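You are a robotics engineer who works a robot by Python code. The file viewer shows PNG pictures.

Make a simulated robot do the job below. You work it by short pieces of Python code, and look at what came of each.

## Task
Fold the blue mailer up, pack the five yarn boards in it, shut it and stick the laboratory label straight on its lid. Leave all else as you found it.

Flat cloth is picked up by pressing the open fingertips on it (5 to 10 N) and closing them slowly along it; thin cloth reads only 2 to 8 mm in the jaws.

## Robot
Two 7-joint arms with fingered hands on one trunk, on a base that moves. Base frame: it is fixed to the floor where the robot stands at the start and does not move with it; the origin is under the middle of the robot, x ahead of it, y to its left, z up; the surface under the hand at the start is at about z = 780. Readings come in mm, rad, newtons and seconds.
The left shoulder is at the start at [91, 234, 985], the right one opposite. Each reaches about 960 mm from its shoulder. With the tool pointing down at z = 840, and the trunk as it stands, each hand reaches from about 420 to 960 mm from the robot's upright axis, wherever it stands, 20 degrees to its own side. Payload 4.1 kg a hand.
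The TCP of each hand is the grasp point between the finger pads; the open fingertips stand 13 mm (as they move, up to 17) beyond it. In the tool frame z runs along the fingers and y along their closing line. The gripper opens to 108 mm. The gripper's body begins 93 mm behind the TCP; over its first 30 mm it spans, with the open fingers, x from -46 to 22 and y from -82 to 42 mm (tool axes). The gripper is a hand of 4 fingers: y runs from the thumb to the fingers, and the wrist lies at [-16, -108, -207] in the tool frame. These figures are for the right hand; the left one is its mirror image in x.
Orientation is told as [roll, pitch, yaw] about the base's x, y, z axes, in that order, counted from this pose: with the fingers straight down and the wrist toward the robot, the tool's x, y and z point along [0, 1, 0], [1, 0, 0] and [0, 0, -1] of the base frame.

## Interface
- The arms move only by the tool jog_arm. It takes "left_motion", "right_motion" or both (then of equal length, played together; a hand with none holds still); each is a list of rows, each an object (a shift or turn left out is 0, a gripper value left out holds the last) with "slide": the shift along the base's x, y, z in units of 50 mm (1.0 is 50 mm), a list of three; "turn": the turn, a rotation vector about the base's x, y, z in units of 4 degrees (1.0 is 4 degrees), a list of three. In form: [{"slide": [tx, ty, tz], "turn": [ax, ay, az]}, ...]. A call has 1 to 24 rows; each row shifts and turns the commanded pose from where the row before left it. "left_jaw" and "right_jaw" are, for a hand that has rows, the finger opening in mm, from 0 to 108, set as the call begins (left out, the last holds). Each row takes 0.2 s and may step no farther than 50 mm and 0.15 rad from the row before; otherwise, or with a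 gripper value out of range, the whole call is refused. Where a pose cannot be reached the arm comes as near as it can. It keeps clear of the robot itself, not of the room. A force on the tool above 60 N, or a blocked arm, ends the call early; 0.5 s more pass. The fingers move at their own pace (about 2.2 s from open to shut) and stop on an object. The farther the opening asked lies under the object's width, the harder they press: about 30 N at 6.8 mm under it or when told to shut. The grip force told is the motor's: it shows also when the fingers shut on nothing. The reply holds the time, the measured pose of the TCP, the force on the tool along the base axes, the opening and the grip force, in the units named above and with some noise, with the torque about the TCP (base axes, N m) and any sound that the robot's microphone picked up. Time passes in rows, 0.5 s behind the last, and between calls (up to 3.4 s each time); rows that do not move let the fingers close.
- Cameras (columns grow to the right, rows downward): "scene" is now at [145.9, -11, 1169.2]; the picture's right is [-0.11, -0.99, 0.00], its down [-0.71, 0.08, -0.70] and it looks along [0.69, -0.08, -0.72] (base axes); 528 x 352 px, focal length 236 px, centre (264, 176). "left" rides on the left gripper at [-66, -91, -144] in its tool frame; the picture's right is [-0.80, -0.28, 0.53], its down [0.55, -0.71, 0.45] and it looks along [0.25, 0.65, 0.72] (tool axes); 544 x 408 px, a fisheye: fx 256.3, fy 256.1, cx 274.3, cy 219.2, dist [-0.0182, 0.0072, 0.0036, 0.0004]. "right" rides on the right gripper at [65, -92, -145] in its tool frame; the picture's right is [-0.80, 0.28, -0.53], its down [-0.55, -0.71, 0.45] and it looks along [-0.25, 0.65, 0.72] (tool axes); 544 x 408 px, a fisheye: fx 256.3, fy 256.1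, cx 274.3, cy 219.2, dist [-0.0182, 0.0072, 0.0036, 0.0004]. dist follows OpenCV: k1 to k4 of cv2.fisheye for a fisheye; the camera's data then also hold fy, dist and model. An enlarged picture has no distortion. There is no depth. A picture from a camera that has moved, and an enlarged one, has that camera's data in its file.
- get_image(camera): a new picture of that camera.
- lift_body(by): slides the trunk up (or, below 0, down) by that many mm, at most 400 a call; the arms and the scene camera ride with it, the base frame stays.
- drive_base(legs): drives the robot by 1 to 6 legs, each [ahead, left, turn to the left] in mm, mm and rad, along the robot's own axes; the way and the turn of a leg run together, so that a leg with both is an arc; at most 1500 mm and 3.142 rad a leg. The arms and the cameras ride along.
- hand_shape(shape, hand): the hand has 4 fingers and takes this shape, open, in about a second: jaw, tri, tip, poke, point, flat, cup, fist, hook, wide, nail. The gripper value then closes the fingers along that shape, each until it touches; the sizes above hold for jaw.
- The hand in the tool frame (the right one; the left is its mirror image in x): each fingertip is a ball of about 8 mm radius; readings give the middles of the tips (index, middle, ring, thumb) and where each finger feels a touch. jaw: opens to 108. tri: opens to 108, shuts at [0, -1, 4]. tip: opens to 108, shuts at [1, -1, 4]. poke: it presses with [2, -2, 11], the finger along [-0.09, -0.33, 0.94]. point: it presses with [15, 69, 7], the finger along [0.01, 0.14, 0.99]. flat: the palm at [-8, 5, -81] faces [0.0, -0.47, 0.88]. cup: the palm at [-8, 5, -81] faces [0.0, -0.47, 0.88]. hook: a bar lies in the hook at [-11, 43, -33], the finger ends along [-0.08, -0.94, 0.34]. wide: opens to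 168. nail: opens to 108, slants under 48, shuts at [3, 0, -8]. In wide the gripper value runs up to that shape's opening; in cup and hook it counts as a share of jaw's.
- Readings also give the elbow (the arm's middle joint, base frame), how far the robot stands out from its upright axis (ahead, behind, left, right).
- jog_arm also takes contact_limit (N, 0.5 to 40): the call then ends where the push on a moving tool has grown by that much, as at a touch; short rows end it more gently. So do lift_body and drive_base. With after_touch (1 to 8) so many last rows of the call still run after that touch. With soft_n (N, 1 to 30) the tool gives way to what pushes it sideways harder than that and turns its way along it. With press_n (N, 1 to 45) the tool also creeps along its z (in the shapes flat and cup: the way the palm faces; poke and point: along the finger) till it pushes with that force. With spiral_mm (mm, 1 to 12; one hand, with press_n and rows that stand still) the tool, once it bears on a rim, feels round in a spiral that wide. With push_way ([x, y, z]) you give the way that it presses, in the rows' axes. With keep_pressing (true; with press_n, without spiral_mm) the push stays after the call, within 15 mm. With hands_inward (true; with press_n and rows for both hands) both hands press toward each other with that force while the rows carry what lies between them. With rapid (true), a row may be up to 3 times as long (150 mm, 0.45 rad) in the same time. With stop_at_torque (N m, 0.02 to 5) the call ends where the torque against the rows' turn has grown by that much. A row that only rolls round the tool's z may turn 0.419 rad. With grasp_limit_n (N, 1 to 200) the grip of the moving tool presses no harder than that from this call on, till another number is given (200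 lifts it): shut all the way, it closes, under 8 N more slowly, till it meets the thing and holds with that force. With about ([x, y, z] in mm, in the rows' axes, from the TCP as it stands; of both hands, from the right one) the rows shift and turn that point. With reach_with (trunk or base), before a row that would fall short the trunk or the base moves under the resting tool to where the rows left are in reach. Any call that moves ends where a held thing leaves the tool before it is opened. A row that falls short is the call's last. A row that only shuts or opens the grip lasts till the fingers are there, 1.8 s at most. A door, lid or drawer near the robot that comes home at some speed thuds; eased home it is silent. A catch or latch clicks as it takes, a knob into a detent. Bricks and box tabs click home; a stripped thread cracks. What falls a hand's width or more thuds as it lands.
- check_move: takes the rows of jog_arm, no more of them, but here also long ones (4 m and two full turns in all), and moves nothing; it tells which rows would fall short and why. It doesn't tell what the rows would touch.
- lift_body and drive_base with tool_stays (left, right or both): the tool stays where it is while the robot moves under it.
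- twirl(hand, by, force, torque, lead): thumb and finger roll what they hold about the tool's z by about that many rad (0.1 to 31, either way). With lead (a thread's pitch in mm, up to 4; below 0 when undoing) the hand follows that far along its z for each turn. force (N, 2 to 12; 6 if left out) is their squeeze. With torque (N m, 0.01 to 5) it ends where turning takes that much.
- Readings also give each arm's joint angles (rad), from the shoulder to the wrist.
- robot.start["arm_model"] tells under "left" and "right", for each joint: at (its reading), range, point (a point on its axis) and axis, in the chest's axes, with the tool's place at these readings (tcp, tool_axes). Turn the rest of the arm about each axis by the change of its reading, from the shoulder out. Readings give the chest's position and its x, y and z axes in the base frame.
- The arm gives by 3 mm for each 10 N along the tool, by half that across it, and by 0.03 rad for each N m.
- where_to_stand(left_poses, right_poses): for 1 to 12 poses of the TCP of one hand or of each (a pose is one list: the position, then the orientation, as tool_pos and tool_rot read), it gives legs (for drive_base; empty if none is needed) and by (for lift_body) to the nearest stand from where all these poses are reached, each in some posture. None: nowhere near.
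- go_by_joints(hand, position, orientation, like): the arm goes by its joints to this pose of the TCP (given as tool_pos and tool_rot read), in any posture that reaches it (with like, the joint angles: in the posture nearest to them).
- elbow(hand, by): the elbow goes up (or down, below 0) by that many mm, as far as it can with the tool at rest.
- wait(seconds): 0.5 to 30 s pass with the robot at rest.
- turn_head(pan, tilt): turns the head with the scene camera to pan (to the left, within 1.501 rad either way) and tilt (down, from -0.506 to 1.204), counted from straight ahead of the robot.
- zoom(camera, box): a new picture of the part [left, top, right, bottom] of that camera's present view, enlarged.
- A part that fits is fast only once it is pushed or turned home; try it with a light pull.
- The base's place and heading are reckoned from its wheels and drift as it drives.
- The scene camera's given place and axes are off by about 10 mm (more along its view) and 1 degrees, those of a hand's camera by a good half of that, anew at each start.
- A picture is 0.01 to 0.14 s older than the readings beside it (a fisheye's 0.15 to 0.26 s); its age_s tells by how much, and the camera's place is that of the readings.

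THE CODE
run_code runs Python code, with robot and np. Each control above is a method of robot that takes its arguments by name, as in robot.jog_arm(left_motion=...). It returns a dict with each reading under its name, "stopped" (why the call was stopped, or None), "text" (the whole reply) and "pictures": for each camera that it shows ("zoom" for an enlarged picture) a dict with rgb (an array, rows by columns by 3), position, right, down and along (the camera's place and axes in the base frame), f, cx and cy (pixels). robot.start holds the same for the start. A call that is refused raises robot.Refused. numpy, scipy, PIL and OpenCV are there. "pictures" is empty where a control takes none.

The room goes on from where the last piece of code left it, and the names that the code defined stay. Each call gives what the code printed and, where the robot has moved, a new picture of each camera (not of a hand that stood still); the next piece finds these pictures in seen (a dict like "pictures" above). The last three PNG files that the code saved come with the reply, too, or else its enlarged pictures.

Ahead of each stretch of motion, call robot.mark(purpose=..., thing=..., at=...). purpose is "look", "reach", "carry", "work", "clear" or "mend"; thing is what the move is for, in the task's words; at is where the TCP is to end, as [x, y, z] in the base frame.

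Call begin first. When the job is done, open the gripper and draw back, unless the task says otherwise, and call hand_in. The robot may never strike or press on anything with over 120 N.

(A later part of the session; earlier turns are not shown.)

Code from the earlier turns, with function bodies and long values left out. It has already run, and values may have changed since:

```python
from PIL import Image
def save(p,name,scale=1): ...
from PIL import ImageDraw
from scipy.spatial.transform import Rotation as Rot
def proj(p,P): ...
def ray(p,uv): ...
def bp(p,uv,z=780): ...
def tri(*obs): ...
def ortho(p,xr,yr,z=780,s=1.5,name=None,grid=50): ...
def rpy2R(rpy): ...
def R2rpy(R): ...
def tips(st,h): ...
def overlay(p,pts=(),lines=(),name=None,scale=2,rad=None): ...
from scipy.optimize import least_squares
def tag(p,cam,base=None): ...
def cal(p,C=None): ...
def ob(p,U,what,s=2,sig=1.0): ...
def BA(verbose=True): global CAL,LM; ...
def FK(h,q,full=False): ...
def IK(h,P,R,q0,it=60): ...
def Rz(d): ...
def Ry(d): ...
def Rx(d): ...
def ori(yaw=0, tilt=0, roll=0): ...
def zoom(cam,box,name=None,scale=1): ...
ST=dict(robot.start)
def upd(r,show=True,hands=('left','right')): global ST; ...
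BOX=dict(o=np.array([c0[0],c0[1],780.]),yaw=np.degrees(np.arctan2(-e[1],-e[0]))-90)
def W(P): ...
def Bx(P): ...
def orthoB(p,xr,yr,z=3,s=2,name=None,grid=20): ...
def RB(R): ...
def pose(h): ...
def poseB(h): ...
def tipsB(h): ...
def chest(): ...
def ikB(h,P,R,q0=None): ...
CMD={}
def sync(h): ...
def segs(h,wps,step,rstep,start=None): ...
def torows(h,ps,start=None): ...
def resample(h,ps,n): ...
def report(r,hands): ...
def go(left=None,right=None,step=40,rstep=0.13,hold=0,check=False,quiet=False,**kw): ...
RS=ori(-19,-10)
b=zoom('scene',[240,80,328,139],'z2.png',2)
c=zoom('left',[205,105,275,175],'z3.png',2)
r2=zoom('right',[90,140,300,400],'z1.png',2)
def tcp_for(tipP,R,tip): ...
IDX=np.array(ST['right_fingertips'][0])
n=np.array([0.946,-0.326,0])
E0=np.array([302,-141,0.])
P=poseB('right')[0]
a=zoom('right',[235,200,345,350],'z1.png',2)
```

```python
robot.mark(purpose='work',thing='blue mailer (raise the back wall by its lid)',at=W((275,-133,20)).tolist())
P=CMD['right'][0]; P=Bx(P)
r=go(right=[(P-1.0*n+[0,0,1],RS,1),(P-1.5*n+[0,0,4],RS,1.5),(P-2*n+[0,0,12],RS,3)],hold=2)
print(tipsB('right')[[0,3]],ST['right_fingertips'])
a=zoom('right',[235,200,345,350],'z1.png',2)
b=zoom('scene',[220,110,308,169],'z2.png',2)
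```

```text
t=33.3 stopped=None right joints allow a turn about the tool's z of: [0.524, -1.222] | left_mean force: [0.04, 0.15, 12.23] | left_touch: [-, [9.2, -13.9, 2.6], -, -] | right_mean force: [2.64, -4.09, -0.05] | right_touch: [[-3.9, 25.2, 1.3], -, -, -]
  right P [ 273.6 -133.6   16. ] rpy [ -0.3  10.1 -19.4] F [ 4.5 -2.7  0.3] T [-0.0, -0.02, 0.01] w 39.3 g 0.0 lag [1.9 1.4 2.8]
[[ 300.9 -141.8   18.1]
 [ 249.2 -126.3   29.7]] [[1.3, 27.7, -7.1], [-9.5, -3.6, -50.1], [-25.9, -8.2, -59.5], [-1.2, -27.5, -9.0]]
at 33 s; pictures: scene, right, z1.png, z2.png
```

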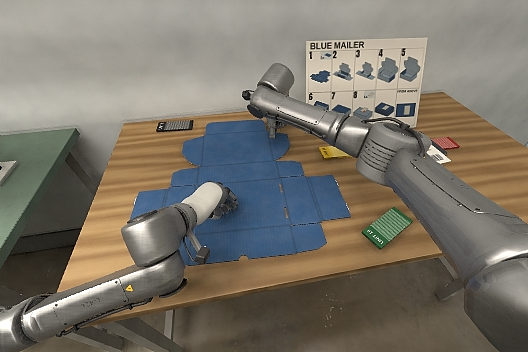

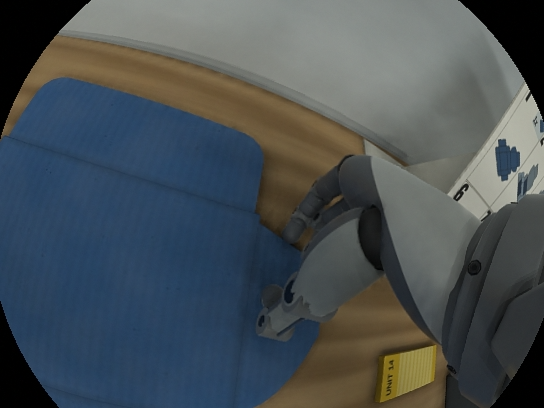

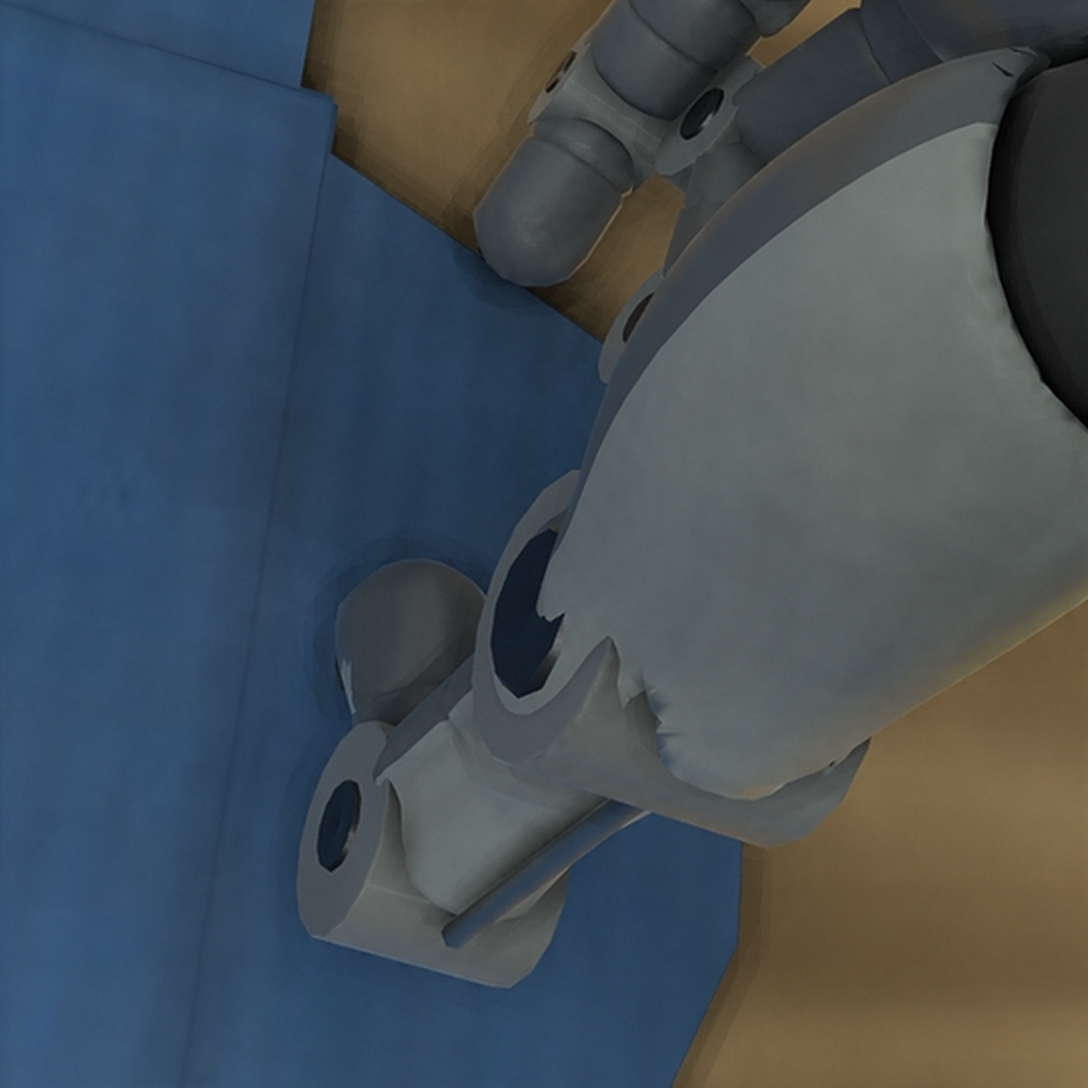

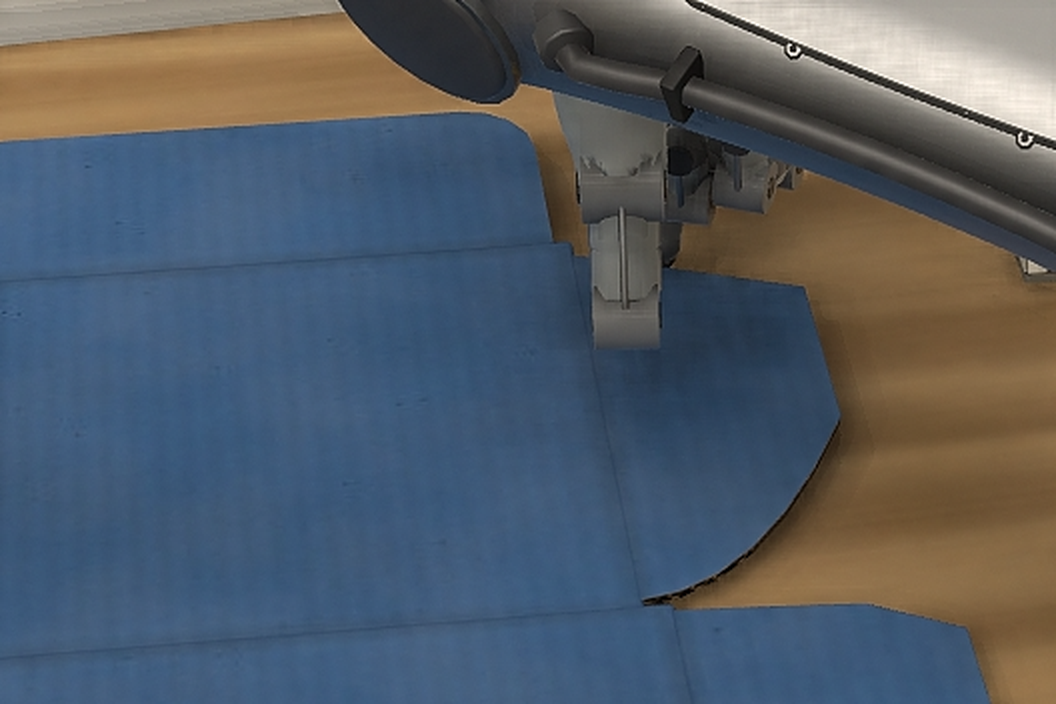

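```python
def arcpts(P,c,axis,degs):
    return [c+Rot.from_rotvec(np.array(axis)*np.radians(d)).apply(P-c) for d in degs]
P=poseB('right')[0]
tipoff=RS@np.array([0,25.2,1.3])     # nail's front edge from the TCP
C=np.array([81.5,0,2.]); ax=[0,-1,0]
pts=[p-tipoff for p in arcpts(P+tipoff,C,ax,np.arange(2,19,2))]
sync('right')
way=Rz(BOX['yaw'])@(Rot.from_rotvec(np.array(ax)*np.radians(11)).apply([-1,0.2,0]))
r=go(right=[(p,RS) for p in pts],hold=2,press_n=3,push_way=way.tolist())
print(tipsB('right')[[0,3]],ST['right_fingertips'])
a=zoom('right',[235,200,345,350],'z1.png',2)
b=zoom('scene',[160,80,336,197],'z2.png',2)
```

```text
t=36.0 stopped=None right joints allow a turn about the tool's z of: [0.873, -1.396] | left_mean force: [-0.37, -0.86, 11.57] | left_touch: [-, [10.8, -13.8, 3.1], -, -] | right_mean force: [-0.13, 0.24, 0.02]
  right P [ 252.5 -130.4   81.1] rpy [ -0.1  10.2 -18.9] F [-0.1  0.3  0.4] T [0.02, -0.04, -0.01] w 39.4 g 0.2 lag [0. 0. 0.]
[[ 279.7 -137.8   84.5]
 [ 228.  -123.3   94.8]] [[1.8, 27.1, -8.3], [-9.5, -3.6, -50.1], [-25.9, -8.2, -59.5], [-1.2, -27.5, -9.0]]
at 36 s; pictures: scene, right, z1.png, z2.png
```

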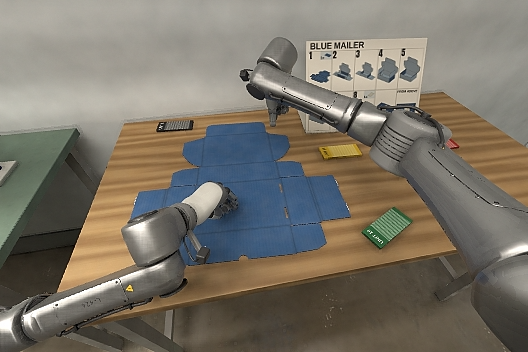

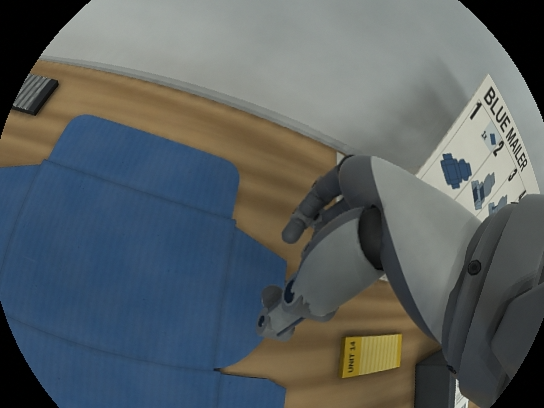

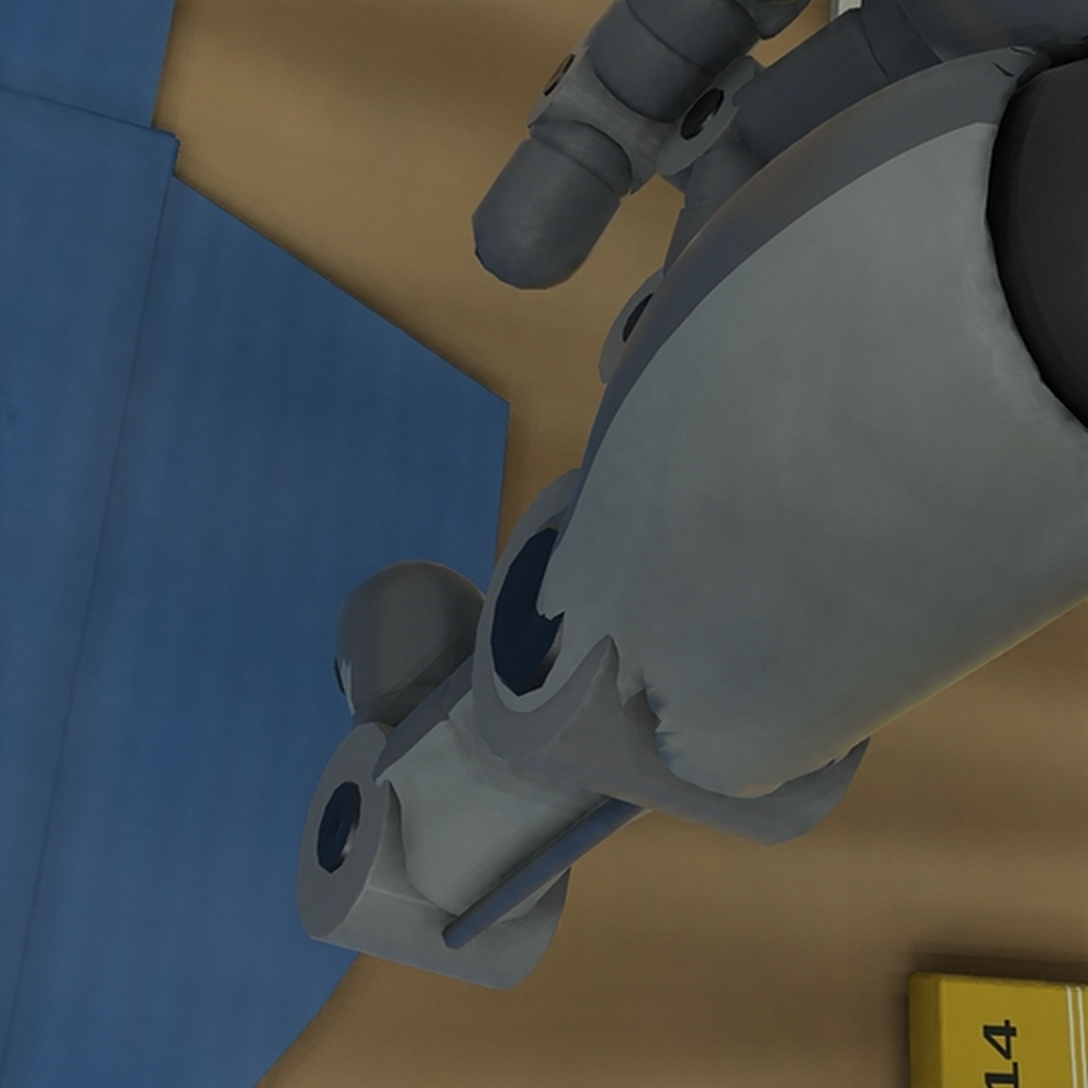

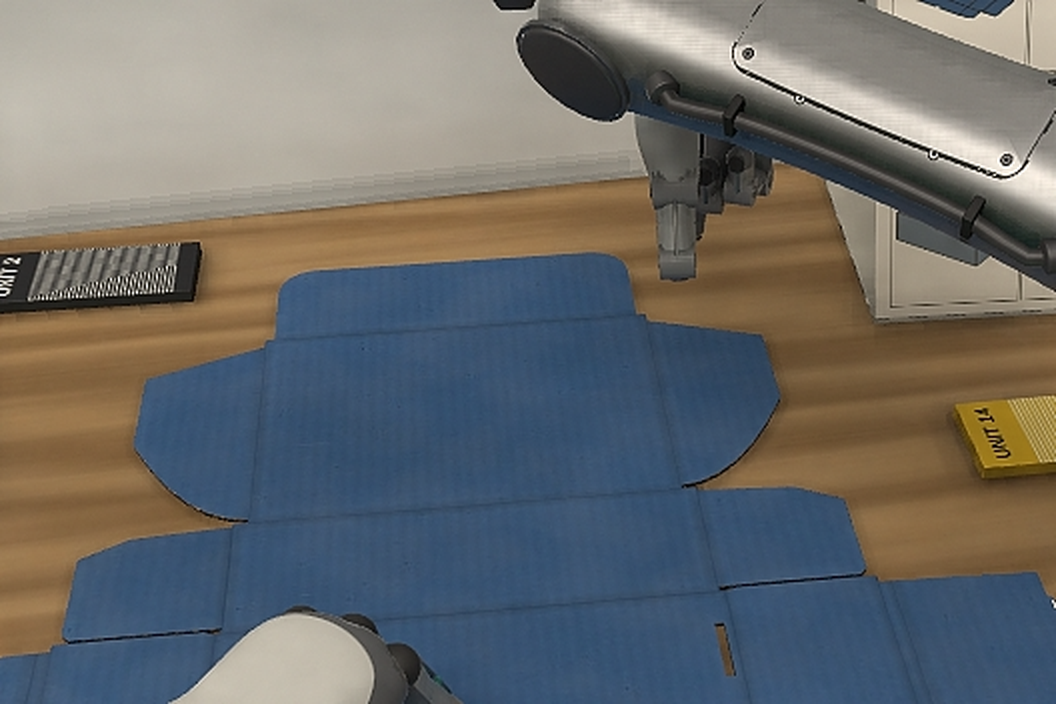

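```python
ZM=2.3
def mir(poly): return [(x,-y) for x,y in poly]
PAN={}
def addp(name,parent,poly,hp,ax): PAN[name]=dict(parent=parent,poly=np.array([(x,y,ZM) for x,y in poly],float),hp=np.array([hp[0],hp[1],ZM]),ax=np.array(ax,float))
addp('base',None,[(-81.5,-125.5),(81.5,-125.5),(81.5,125.5),(-81.5,125.5)],(0,0),(0,0,1))
addp('front','base',[(-81.5,-122.3),(-158.3,-122.3),(-158.3,-11),(-148,0),(-158.3,11),(-158.3,122.3),(-81.5,122.3)],(-81.5,0),(0,1,0))
addp('back','base',[(81.5,-122.3),(158,-122.3),(158,122.3),(81.5,122.3)],(81.5,0),(0,-1,0))
addp('lid','back',[(158,-114.5),(317.8,-114.5),(317.8,114.5),(158,114.5)],(158,0),(0,-1,0))
addp('tuck','lid',[(317.8,-109.5),(372,-109.5),(383,-104),(388.5,-92),(388.5,92),(383,104),(372,109.5),(317.8,109.5)],(317.8,0),(0,-1,0))
for s,sg in (('L',1),('R',-1)):
    m=lambda poly:[(x,sg*y) for x,y in poly]
    addp('fear'+s,'front',m([(-84.5,122.3),(-84.5,195),(-88,199),(-140,199),(-152.8,174.4),(-156.5,122.3)]),(0,sg*122.3),(sg,0,0))
    addp('bear'+s,'back',m([(84.5,122.3),(84.5,195),(88,199),(140,199),(152.8,174.4),(156,122.3)]),(0,sg*122.3),(sg,0,0))
    addp('out'+s,'base',m([(-83,125.5),(-83,202.5),(83,202.5),(83,125.5)]),(0,sg*125.5),(sg,0,0))
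    addp('spine'+s,'out'+s,m([(-78.5,202.5),(-78.5,209.3),(78.5,209.3),(78.5,202.5)]),(0,sg*202.5),(sg,0,0))
    addp('in'+s,'spine'+s,m([(-78.5,209.3),(-75.7,283),(-59,283),(-57,286.5),(-29,286.5),(-27,283),(27,283),(29,286.5),(57,286.5),(59,283),(75.7,283),(78.5,209.3)]),(0,sg*209.3),(sg,0,0))
    addp('wing'+s,'lid',m([(160,114.5),(163,129),(172,143),(187,157),(228.5,182),(287.5,182),(311,114.5)]),(0,sg*114.5),(sg,0,0))
ANG={k:0. for k in PAN}
def ptf(name,A):
    p=PAN[name]
    if p['parent'] is None: return np.eye(3),np.zeros(3)
    R,t=ptf(p['parent'],A); Ri=Rot.from_rotvec(p['ax']*np.radians(A[name])).as_matrix()
    return R@Ri,R@(p['hp']-Ri@p['hp'])+t
def ppt(name,xy,A=None,dz=0):
    R,t=ptf(name,ANG if A is None else A); return R@np.array([xy[0],xy[1],ZM+dz])+t
def ppoly(name,A=None):
    R,t=ptf(name,ANG if A is None else A); return PAN[name]['poly']@R.T+t
def overlay(p,pts=(),lines=(),name=None,scale=2,rad=None):
    I=Image.fromarray(p['rgb']).resize((p['rgb'].shape[1]*scale,p['rgb'].shape[0]*scale),Image.LANCZOS); D=ImageDraw.Draw(I)
    for P in pts:
        u,v=proj(p,P)*scale
        if not np.isfinite(u): continue
        r=3 if rad is None else rad*p['f']/np.dot(P-p['position'],p['along'])*scale
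        D.ellipse([u-r,v-r,u+r,v+r],outline=(255,0,0))
    for L in lines:
        L=np.array(L,float); Q=np.concatenate([np.linspace(L[i],L[i+1],8) for i in range(len(L)-1)])
        uv=proj(p,Q)*scale; uv=uv[np.isfinite(uv[:,0])]
        if len(uv)>1: D.line([tuple(a) for a in uv],fill=(255,255,0),width=1)
    if name: I.save(name)
    return I
def show(p,name,only=None,A=None,scale=2):
    L=[W(np.r_[ppoly(k,A),ppoly(k,A)[:1]]) for k in (only or PAN)]
    overlay(cal(p),lines=L,name=name,scale=scale)
def fitbox(obs,free=(),posefree=True,apply=True):
    # obs: (picture, U(2x px), panel, (x,y) flat)
    pc={id(o[0]):cal(o[0]) for o in obs}
    def f(x):
        A=dict(ANG); A.update(zip(free,x[3:])); r=[]
        for p,U,k,xy in obs:
            P=W(Rz(x[2])@ppt(k,xy,A,xy[2] if len(xy)>2 else 0)+[x[0],x[1],0]); r+=list(proj(pc[id(p)],P)-np.array(U)/2)
        return np.r_[r,x[:3]*(0.01 if posefree else 100),(x[3:]-[ANG[k] for k in free])*0.002]
    s=least_squares(f,np.r_[0,0,0,[ANG[k] for k in free]],loss='soft_l1'); x=s.x
    print('shift',np.round(x[:3],2).tolist(),{k:round(v,1) for k,v in zip(free,x[3:].tolist())},'res',np.round(np.hypot(*s.fun[:2*len(obs)].reshape(-1,2).T),1).tolist())
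    if apply:
        ANG.update(zip(free,x[3:].tolist())); BOX['o']=W([x[0],x[1],0]); BOX['yaw']+=x[2]
def bluemask(rgb):
    a=rgb.astype(np.float32); return (a[...,2]-a[...,0])/(a.sum(-1)+20)
def fitedges(pics,panels,free=(),posefree=True,search=8,apply=True,it=4):
    # silhouette fit: blue against not blue
    from scipy.ndimage import map_coordinates as mc
    x=np.r_[0,0,0,[ANG[k] for k in free]].astype(float); S=[]
    for k in panels:
        pl=PAN[k]['poly']
        for i in range(len(pl)):
            a,b=pl[i],pl[(i+1)%len(pl)]; L=np.linalg.norm(b-a)
            if L>14:
                for u in np.linspace(0.15,0.85,max(2,int(L/12))): S.append((k,a+(b-a)*u,(b-a)/L))
    def pts(x,d=0):
        A=dict(ANG); A.update(zip(free,x[3:])); T={k:ptf(k,A) for k in panels}
        return W(np.array([T[k][0]@(p+d*t+[0,0,0.6])+T[k][1] for k,p,t in S])@Rz(x[2]).T+[x[0],x[1],0])
    PC=[cal(p) for p in pics]; M=[bluemask(p['rgb']) for p in pics]
    for n in range(it):
        data=[]; sr=max(3,search*(0.6**n))
        for p,m in zip(PC,M):
            uv=proj(p,pts(x)); t=proj(p,pts(x,1))-uv; t/=np.linalg.norm(t,axis=1)[:,None]; nr=np.c_[-t[:,1],t[:,0]]; ss=np.arange(-sr-2,sr+2.01,0.25); idx=[];tg=[]
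            for i in range(len(S)):
                q=uv[i]+ss[:,None]*nr[i]
                if not np.all(np.isfinite(q)) or q.min()<1 or q[:,0].max()>m.shape[1]-1 or q[:,1].max()>m.shape[0]-1: continue
                v=mc(m,[q[:,1]-.5,q[:,0]-.5],order=1); lo,hi=sorted([v[:4].mean(),v[-4:].mean()])
                if hi<0.12 or lo>-0.08: continue
                c=np.nonzero(np.diff(np.sign(v-(lo+hi)/2)))[0]
                if len(c): idx.append(i); tg.append(q[c[np.argmin(np.abs(ss[c]))]])
            if idx: data.append((p,np.array(idx),np.array(tg),nr[idx]))
        def f(x):
            P=pts(x); return np.r_[np.concatenate([((proj(p,P[i])-tg)*nr).sum(1) for p,i,tg,nr in data]),x[:3]*(0.01 if posefree else 100),(x[3:]-[ANG[k] for k in free])*0.01]
        s=least_squares(f,x,loss='soft_l1',f_scale=0.5); x=s.x
    print('shift',np.round(x[:3],2).tolist(),{k:round(v,1) for k,v in zip(free,x[3:].tolist())},'n',[len(d[1]) for d in data],'rms %.2f'%s.fun.std())
    if apply:
        ANG.update(zip(free,x[3:].tolist())); BOX['o']=W([x[0],x[1],0]); BOX['yaw']+=x[2]
s=zoom('scene',[115,110,365,277]); rr=zoom('right',[60,110,300,400])
fitedges([s],list(PAN),search=10,apply=False)
fitedges([rr],list(PAN),search=25,apply=False)
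fitedges([s,rr],list(PAN),search=20)
show(s,'z1.png'); show(rr,'z2.png')
```

```text
shift [-3.01, 2.28, -0.57] {} n [151] rms 0.92
shift [-3.26, 1.53, -0.4] {} n [51] rms 0.59
shift [-3.15, 1.75, -0.46] {} n [142, 51] rms 0.78
at 36 s; pictures: z1.png, z2.png
```

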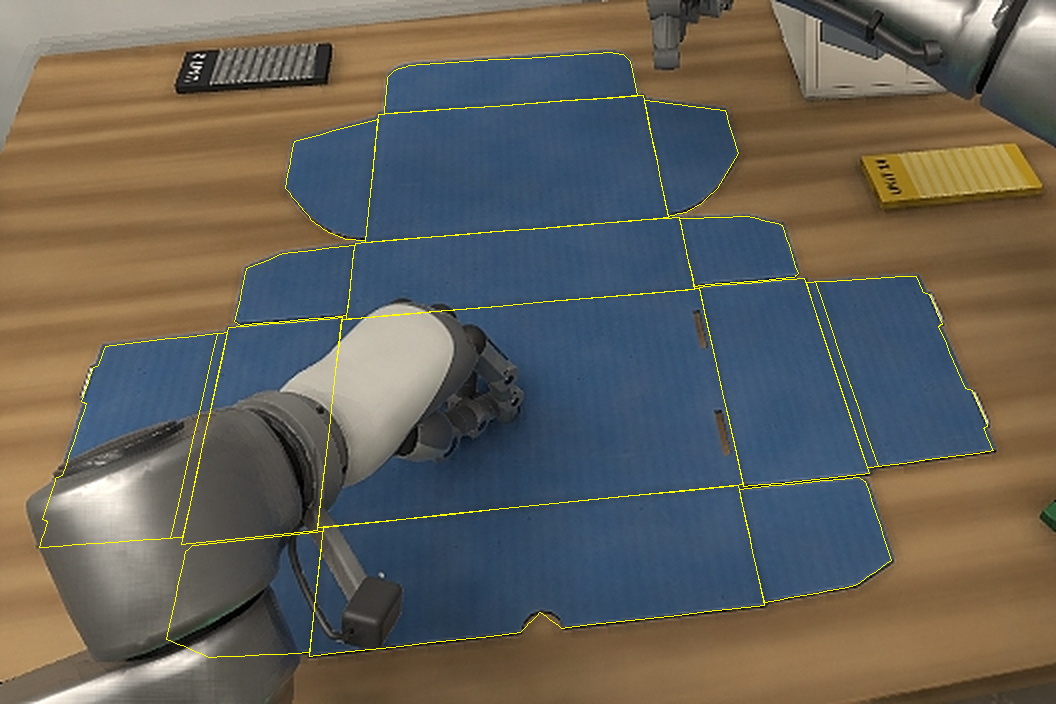

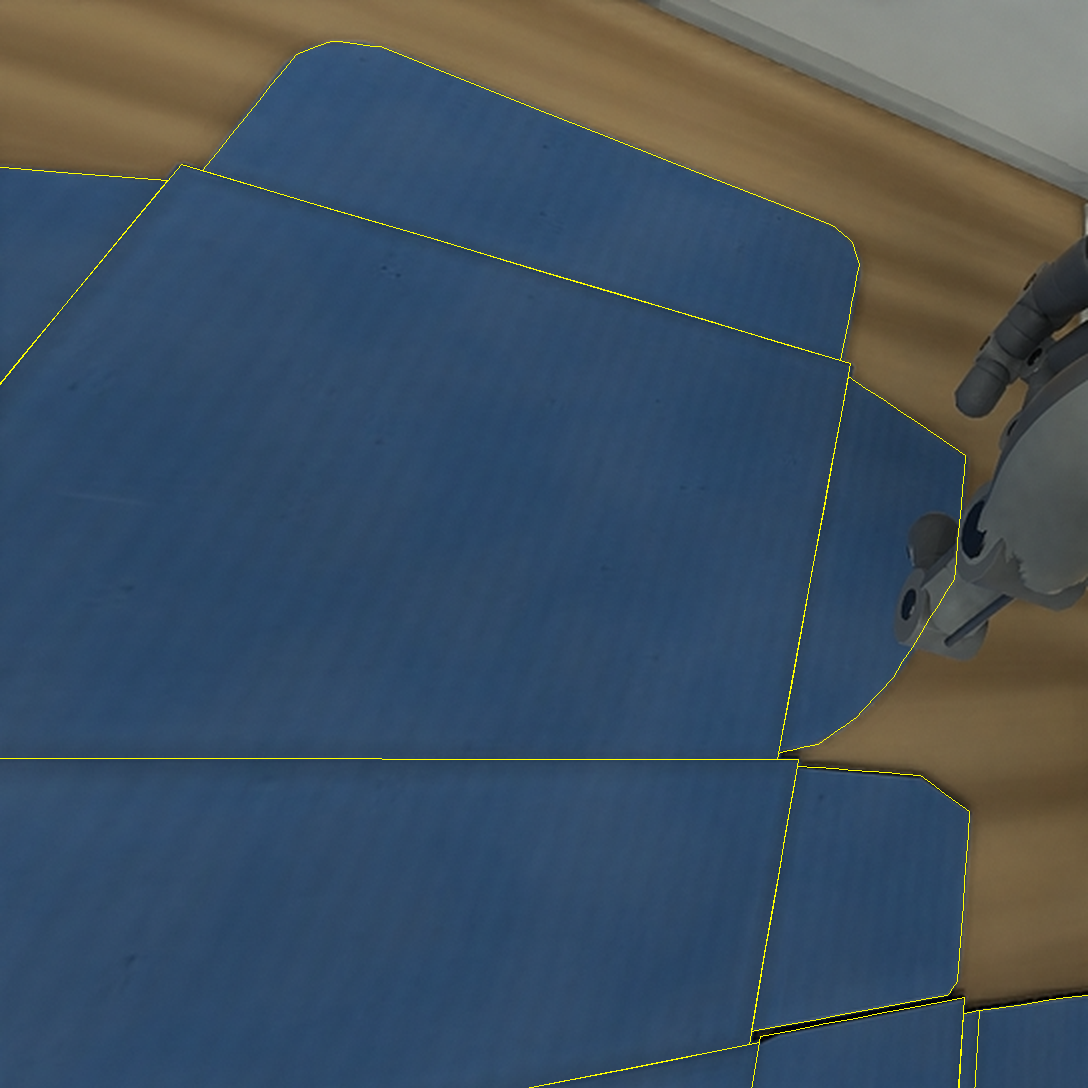

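```python
robot.mark(purpose='mend',thing='blue mailer (hold its floor down harder)',at=pose('left')[0].tolist())
sync('left')
r=go(left=[(poseB('left')[0],None)],hold=5,press_n=24,push_way=[0,0,-1],keep_pressing=True)
print(tipsB('left'))
RS=ori(24,-10)
NC=np.array([0.5,28.0,-7.2])+[4.7,-2.6,8.3]   # leading corner of the index nail
E0=np.array([302.6,-139,0.])
robot.mark(purpose='mend',thing="blue mailer (far edge of the lid's wing)",at=W(tcp_for(E0+[0,0,1],RS,NC)).tolist())
sync('right')
r=go(right=[(tcp_for(E0+9*n+[0,0,10],RS,NC),RS,20)],rstep=0.12)
r=go(right=[(tcp_for(E0+8*n+[0,0,-3],RS,NC),RS,2)],contact_limit=2.5)
def corner(): P,R=poseB('right'); return P+R@(np.array(ST['right_fingertips'][0])+[4.7,-2.6,8.3])
print(corner(),ST['right_fingertips'][0])
P=poseB('right')[0]; d=(corner()-E0)@n
r=go(right=[(P,RS),(P-(d+1)*n,RS,2)],hold=2,press_n=4,push_way=[0,0,-1])
print(corner(),(corner()-E0)@n,ST['right_fingertips'][0])
a=zoom('right',[270,215,315,260],'z1.png',2)
```

```text
t=37.7 stopped=None left joints allow a turn about the tool's z of: [3.84, -1.571] | left_mean force: [1.81, -1.46, 21.75] | left_touch: [-, [8.7, -13.9, 2.5], -, -] | right_mean force: [-0.12, -0.04, 0.09]
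  left P [-23.9  30.6  10. ] rpy [  0.5 -25.1 -34.7] F [ 3.3 -0.9 23.8] T [0.37, 0.08, 0.01] w 0.1 g 30.4 lag [0. 0. 0.]
[[-19.2  12.9   9.5]
 [-26.   45.4  10.2]
 [ -6.   50.7  12.3]
 [-20.   21.5  17.1]]
t=39.6 stopped=None right joints allow a turn about the tool's z of: [1.222, -0.349] | left_touch: [-, [9.9, -14.2, 2.6], -, -]
  right P [ 291.7 -157.8   16.9] rpy [ 0.2  9.9 23.9] F [-0.8  0.2  0.2] T [0.01, 0.02, 0.02] w 39.4 g 0.3 lag [-1.2  1.  -1.4]
t=41.8 stopped=stopped in row 7 (right hand): the force on the tool changed by as much as was asked; the commanded pose now lies on the row's line, as far along as the tool got right joints allow a turn about the tool's z of: [1.222, -0.349] | stopped in row 7 (right hand): the force on the tool changed by as much as was asked; the commanded pose now lies on the row's line, as far along as the tool got | left_touch: [-, [10.0, -14.1, 1.8], -, -] | right_touch: [[4.2, 25.3, 0.5], -, -, -]
  right P [ 291.8 -155.9    5. ] rpy [ 0.1  9.8 23.7] F [ 0.3 -1.2  2.5] T [0.01, -0.06, -0.02] w 39.0 g 0.0 lag [0. 0. 0.]
[ 311.4 -140.2    0.8] [1.8, 27.1, -8.3]
t=43.9 stopped=None right joints allow a turn about the tool's z of: [1.222, -0.349] | left_mean force: [2.33, -2.19, 23.48] | left_touch: [-, [8.8, -12.5, 1.7], -, -] | right_mean force: [1.66, -0.91, 4.83] | right_touch: [[4.5, 25.9, 1.1], -, -, -]
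  right P [ 281.3 -153.9    5.1] rpy [-0.1  9.5 24.1] F [2.1 0.7 4.8] T [0.07, -0.11, -0.02] w 39.1 g 0.2 lag [0. 0. 0.]
[ 301.3 -137.6   -0.5] -1.6413521483578524 [2.0, 28.2, -6.9]
at 44 s; pictures: scene, right, z1.png
```

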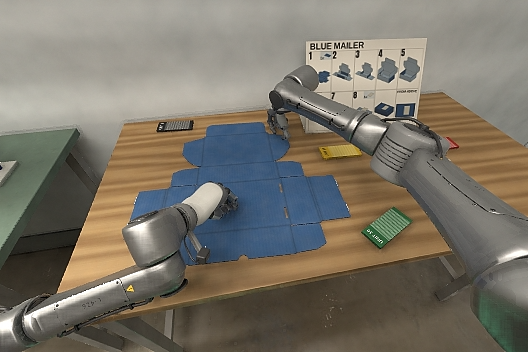

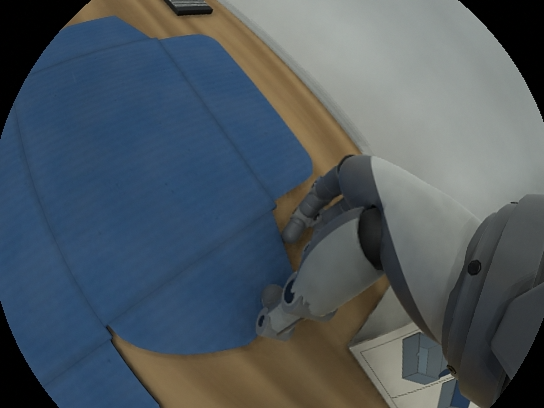

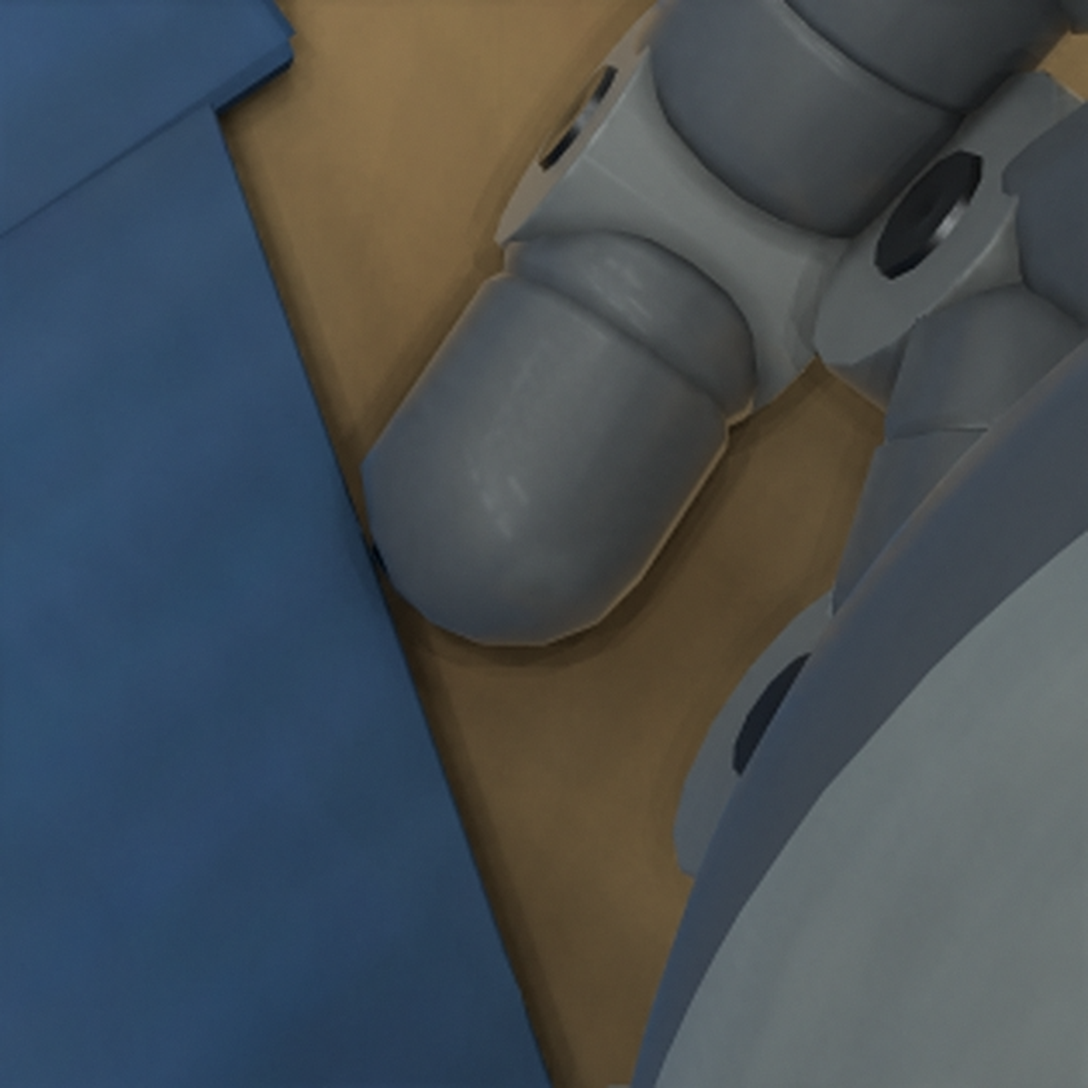

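```python
def touch(h):
    t=ST.get(h+'_touch'); P,R=poseB(h)
    return None if t is None else [None if (x is None or isinstance(x,str)) else (P+R@np.array(x)).round(1).tolist() for x in t]
def upd(r,show=True):
    for k in list(ST):
        if 'touch' in k or 'mean' in k: del ST[k]
    ST.update({k:v for k,v in r.items() if k!='pictures'})
    if show: print(r['text'])
    return r
def report(r,hands):
    known=('clock','left_','right_','trunk','robot x','stands','chest','head','left joints','right joints')
    print('t=%.1f'%r['clock'],' | '.join(l for l in r['text'].split('\n') if not l.startswith(known)))
    Ri=Rz(-BOX['yaw'])
    for h in ('left','right'):
        F=Ri@np.array(r.get(h+'_mean force',r[h+'_ft_force']))
        if h in hands:
            P,R=poseB(h)
            print(' ',h,'P',P,'rpy',np.degrees(R2rpy(R)),'F',np.round(F,2).tolist(),'w',r[h+'_width'],'g',r[h+'_grasp_force'],'lag',Ri@(CMD[h][0]-pose(h)[0]),'touch',touch(h))
        else: print(' ',h,'F',F)
def wv(v): v=np.array(v,float); return (Rz(BOX['yaw'])@v/np.linalg.norm(v)).tolist()
robot.mark(purpose='work',thing='blue mailer (raise the back wall by its lid)',at=W((278,-152,20)).tolist())
r=go(right=[(poseB('right')[0],None)],hold=4,press_n=7,push_way=wv(-n))
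print(r.get('right_touch'),ST['right_fingertips'][0])
a=zoom('right',[270,215,315,260],'z1.png',1)
```

```text
t=45.4 
  left F [ 2.4 -1.  23. ]
  right P [ 280.3 -153.3    6. ] rpy [-0.2  9.6 23.9] F [2.42, -1.16, 4.16] w 40.1 g 0.1 lag [0. 0. 0.] touch [[303.4, -139.2, 0.1], None, None, None]
[[3.5, 27.4, 1.3], None, None, None] [-0.9, 28.9, -7.1]
at 45 s; pictures: scene, z1.png
```

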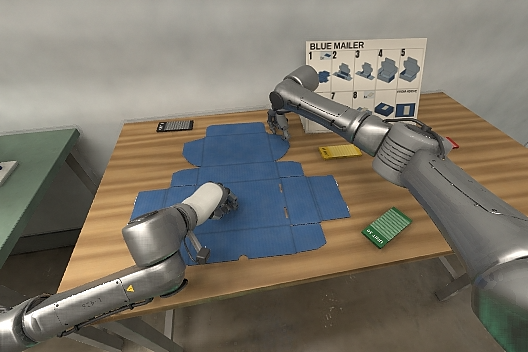

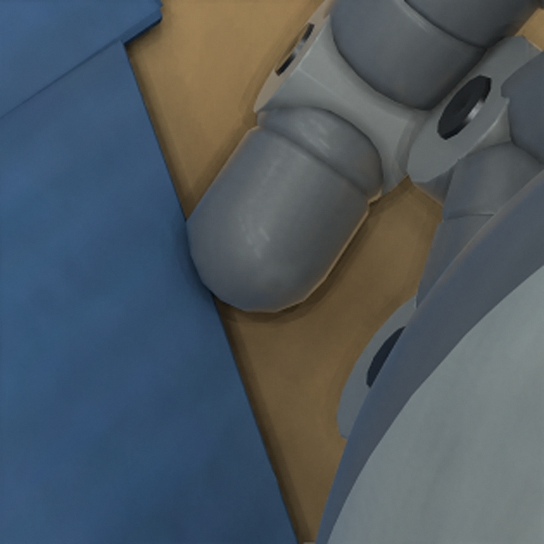

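```python
print(r['right_ft_force'])
P=poseB('right')[0]
r=go(right=[(P-2*n,RS,1)],hold=6,press_n=7,push_way=wv(-n))
print(r['right_ft_force'],r.get('right_touch'),ST['right_fingertips'][0])
a=zoom('right',[270,215,315,260],'z1.png',1)
```

```text
[2.6, -2.7, 4.5]
t=47.6 
  left F [ 2.  -0.9 23.2]
  right P [ 278.  -153.4    5.2] rpy [-0.1  9.9 24. ] F [7.17, -2.4, 3.49] w 40.1 g 0.0 lag [0. 0. 0.] touch [[299.8, -139.0, 2.4], None, None, None]
[6.5, -5.1, 3.2] [[4.3, 25.8, -1.6], None, None, None] [1.1, 27.9, -7.8]
at 48 s; pictures: scene, z1.png
```

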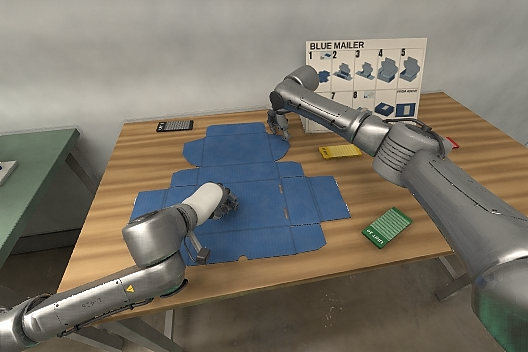

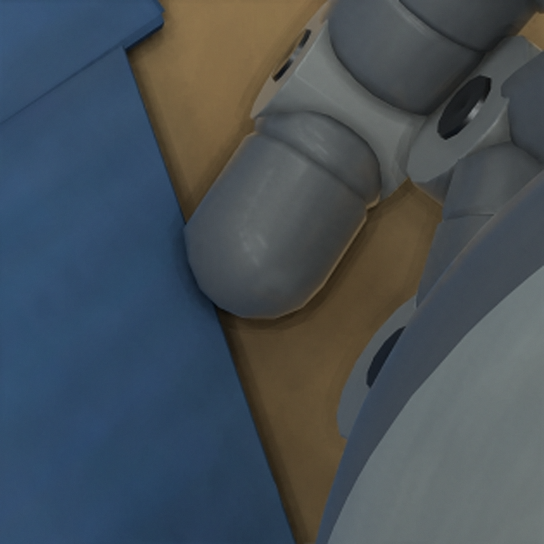

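```python
sync('right'); P=poseB('right')[0]
r=go(right=[(P+[0,0,4],RS,1),(P+[-0.7,0.2,18],RS,2)],hold=2,press_n=6.5,push_way=wv(-n+[0,0,-0.05]))
print(r['right_ft_force'])
a=zoom('right',[270,215,315,260],'z1.png',1)
rr=zoom('right',[60,60,330,400]); s=zoom('scene',[115,90,365,257])
fitedges([s,rr],['back','lid','tuck','wingL','wingR','bearL','bearR','inR','outR','inL','front','fearR'],free=['back','lid','wingR'],search=20)
show(s,'z2.png',scale=2)
```

```text
t=51.0 
  left F [ 1.6 -0.2 22.7]
  right P [ 278.5 -154.3   21.1] rpy [ 0.1 10.4 24.1] F [5.54, -2.94, -0.39] w 40.1 g 0.0 lag [0. 0. 0.] touch [[300.0, -141.4, 19.0], None, None, None]
[3.9, -4.9, 0.3]
shift [-1.96, 0.02, -0.33] {'back': 4.4, 'lid': 0.4, 'wingR': 1.4} n [118, 40] rms 0.85
at 51 s; pictures: scene, right, z1.png, z2.png
```

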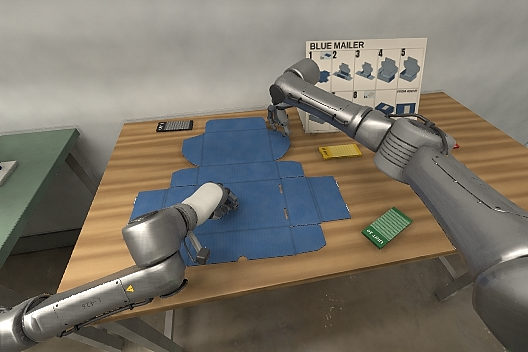

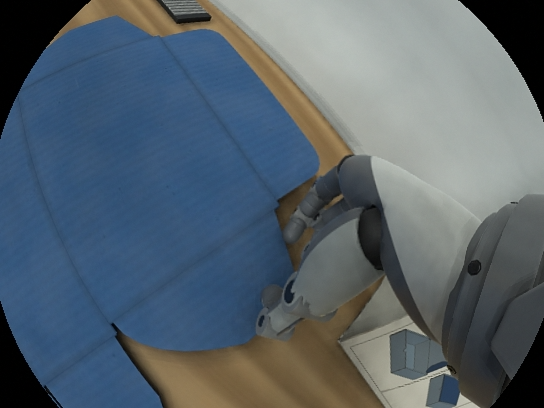

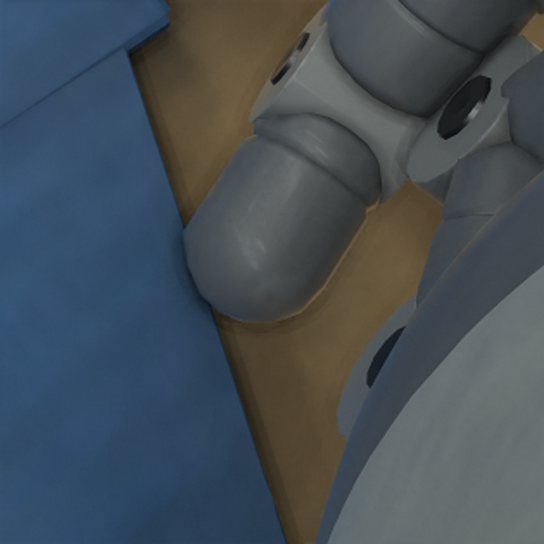

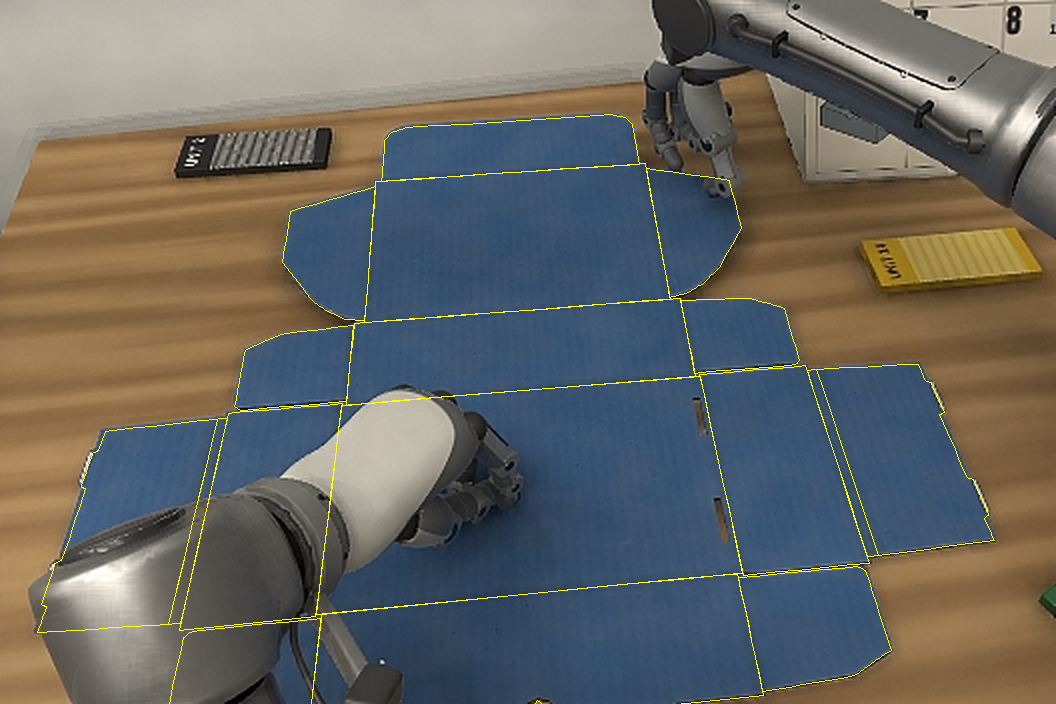

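```python
def Rax(ax,d): return Rot.from_rotvec(np.array(ax,float)*np.radians(d)).as_matrix()
def arc_push(h,off,C,ax,n0,dth,push,step=3,rot=0,**kw):
    # off: contact point in the tool frame; n0: outward normal of the edge when flat
    sync(h); P,R=poseB(h); c=P+R@off; ax=np.array(ax,float)
    v=c-C; v=v-ax*(v@ax); rad=np.linalg.norm(v); th=np.degrees(np.arctan2(v[2],v@np.cross([0,0,1],ax)))
    N=int(np.ceil(np.radians(dth)*rad/step)); w=[]
    for i in range(1,N+1):
        Ri=Rax(ax,rot*i/N)@R; w.append((C+Rax(ax,dth*i/N)@(c-C)-Ri@off,Ri))
    r=go(**{h:w},press_n=push,push_way=wv(-Rax(ax,th+dth/2)@n0),**kw)
    P,R=poseB(h); v=P+R@off-C; v=v-ax*(v@ax); th=np.degrees(np.arctan2(v[2],v@np.cross([0,0,1],ax)))
    F=Rz(-BOX['yaw'])@np.array(r.get(h+'_mean force',r[h+'_ft_force'])); e=v/np.linalg.norm(v)
    print('   angle %.1f radius %.1f (was %.1f) Fr %.2f Ft %.2f'%(th,np.linalg.norm(v),rad,F@e,F@np.cross(ax,e)))
    return F@e
CB=np.array([81.5,0,ZM]); AB=[0,-1,0]; NC=np.array([4.4,25.8,0.5])
for k in range(2):
    fr=arc_push('right',NC,CB,AB,n,11,6.5,hold=2)
    if fr<3: break
a=zoom('right',[270,215,315,260],'z1.png',1)
s=zoom('scene',[115,70,365,237])
ANG['back']=25
fitedges([s],['back','lid','tuck','wingL','wingR','bearL','bearR','inR','outR','inL','front','fearR'],free=['back','lid','wingR'],search=20)
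show(s,'z2.png',scale=2)
```

```text
t=54.9 
  left F [ 1.3  0.5 22.6]
  right P [ 271.7 -151.3   63.3] rpy [ 0.1 10.4 24.4] F [5.29, -3.5, 0.04] w 39.6 g 0.1 lag [0. 0. 0.] touch [[293.6, -138.8, 60.1], None, None, None]
   angle 14.8 radius 218.7 (was 221.5) Fr 5.12 Ft -1.31
t=58.5 
  left F [ 1.5 -0.2 22.3]
  right P [ 256.4 -151.3  103.5] rpy [ 0.1 10.4 24.4] F [4.4, -3.4, 0.2] w 40.0 g 0.1 lag [0. 0. 0.] touch [[277.6, -136.7, 100.8], None, None, None]
   angle 26.1 radius 218.3 (was 218.7) Fr 4.04 Ft -1.76
shift [0.52, 0.45, -0.05] {'back': 18.8, 'lid': 12.8, 'wingR': 1.2} n [85] rms 0.71
at 59 s; pictures: scene, right, z1.png, z2.png
```

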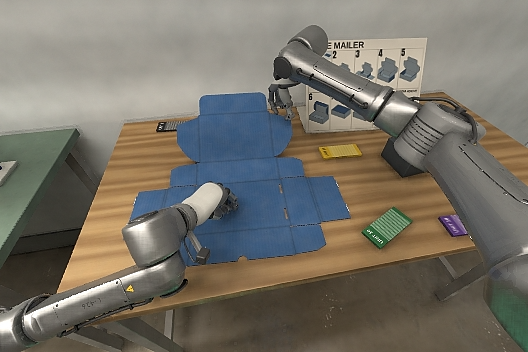

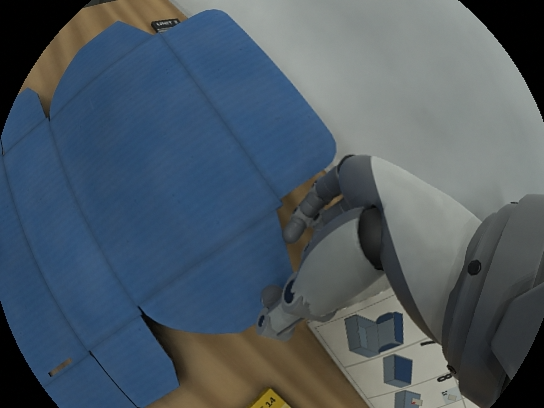

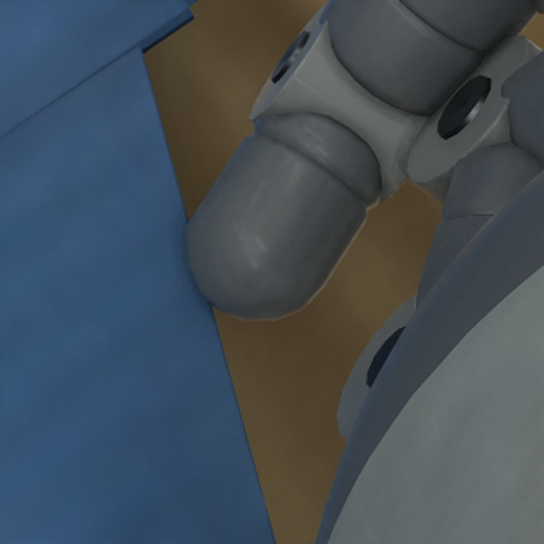

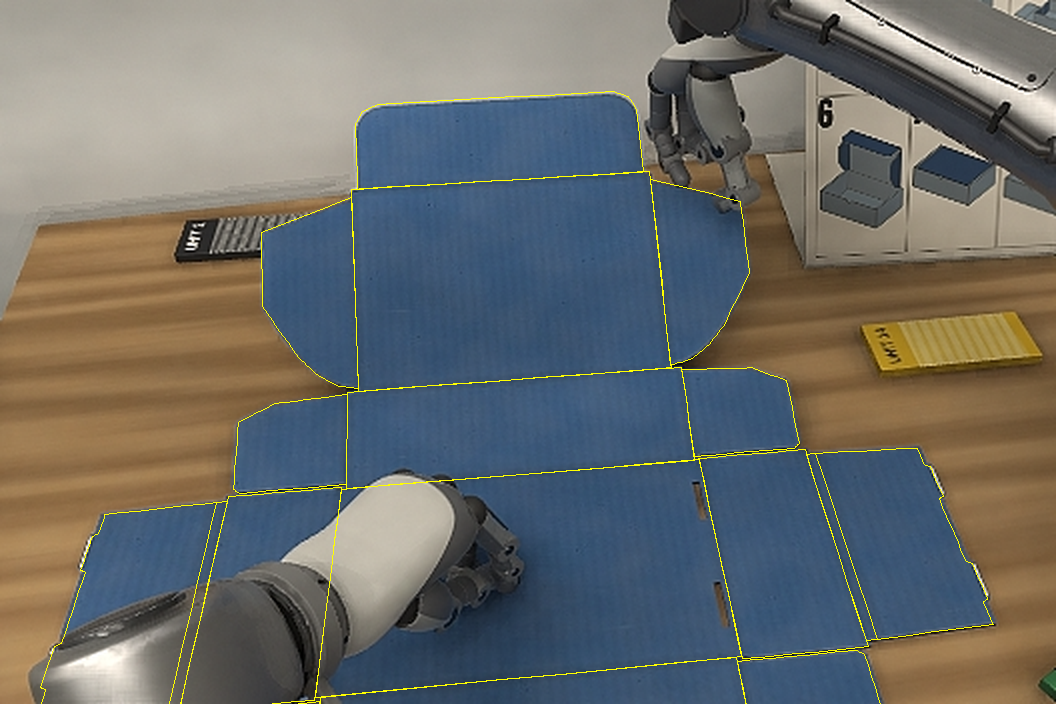

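```python
def lidfit(box=[115,40,365,207],free=('back','lid','wingR'),name='z2.png'):
    s=zoom('scene',box)
    fitedges([s],['back','lid','tuck','wingL','wingR','bearL','bearR','inR','outR','inL','front','fearR'],free=list(free),search=20,it=6)
    show(s,name); return s
fr=arc_push('right',NC,CB,AB,n,12,8,hold=2)
ANG['back']+=7; ANG['lid']+=8
s=lidfit([115,60,365,227])
a=zoom('right',[270,215,315,260],'z1.png',1)
```

```text
t=62.6 
  left F [ 1.4  0.2 22.8]
  right P [ 226.9 -149.5  140.3] rpy [ 0.  10.1 24.2] F [5.22, -4.34, 2.13] w 38.7 g 0.0 lag [0. 0. 0.] touch [[248.0, -136.1, 137.4], None, None, None]
   angle 38.6 radius 213.2 (was 218.0) Fr 5.41 Ft -1.59
shift [0.2, 0.48, -0.06] {'back': 22.7, 'lid': 25.9, 'wingR': 4.3} n [83] rms 0.75
at 63 s; pictures: scene, right, z2.png, z1.png
```

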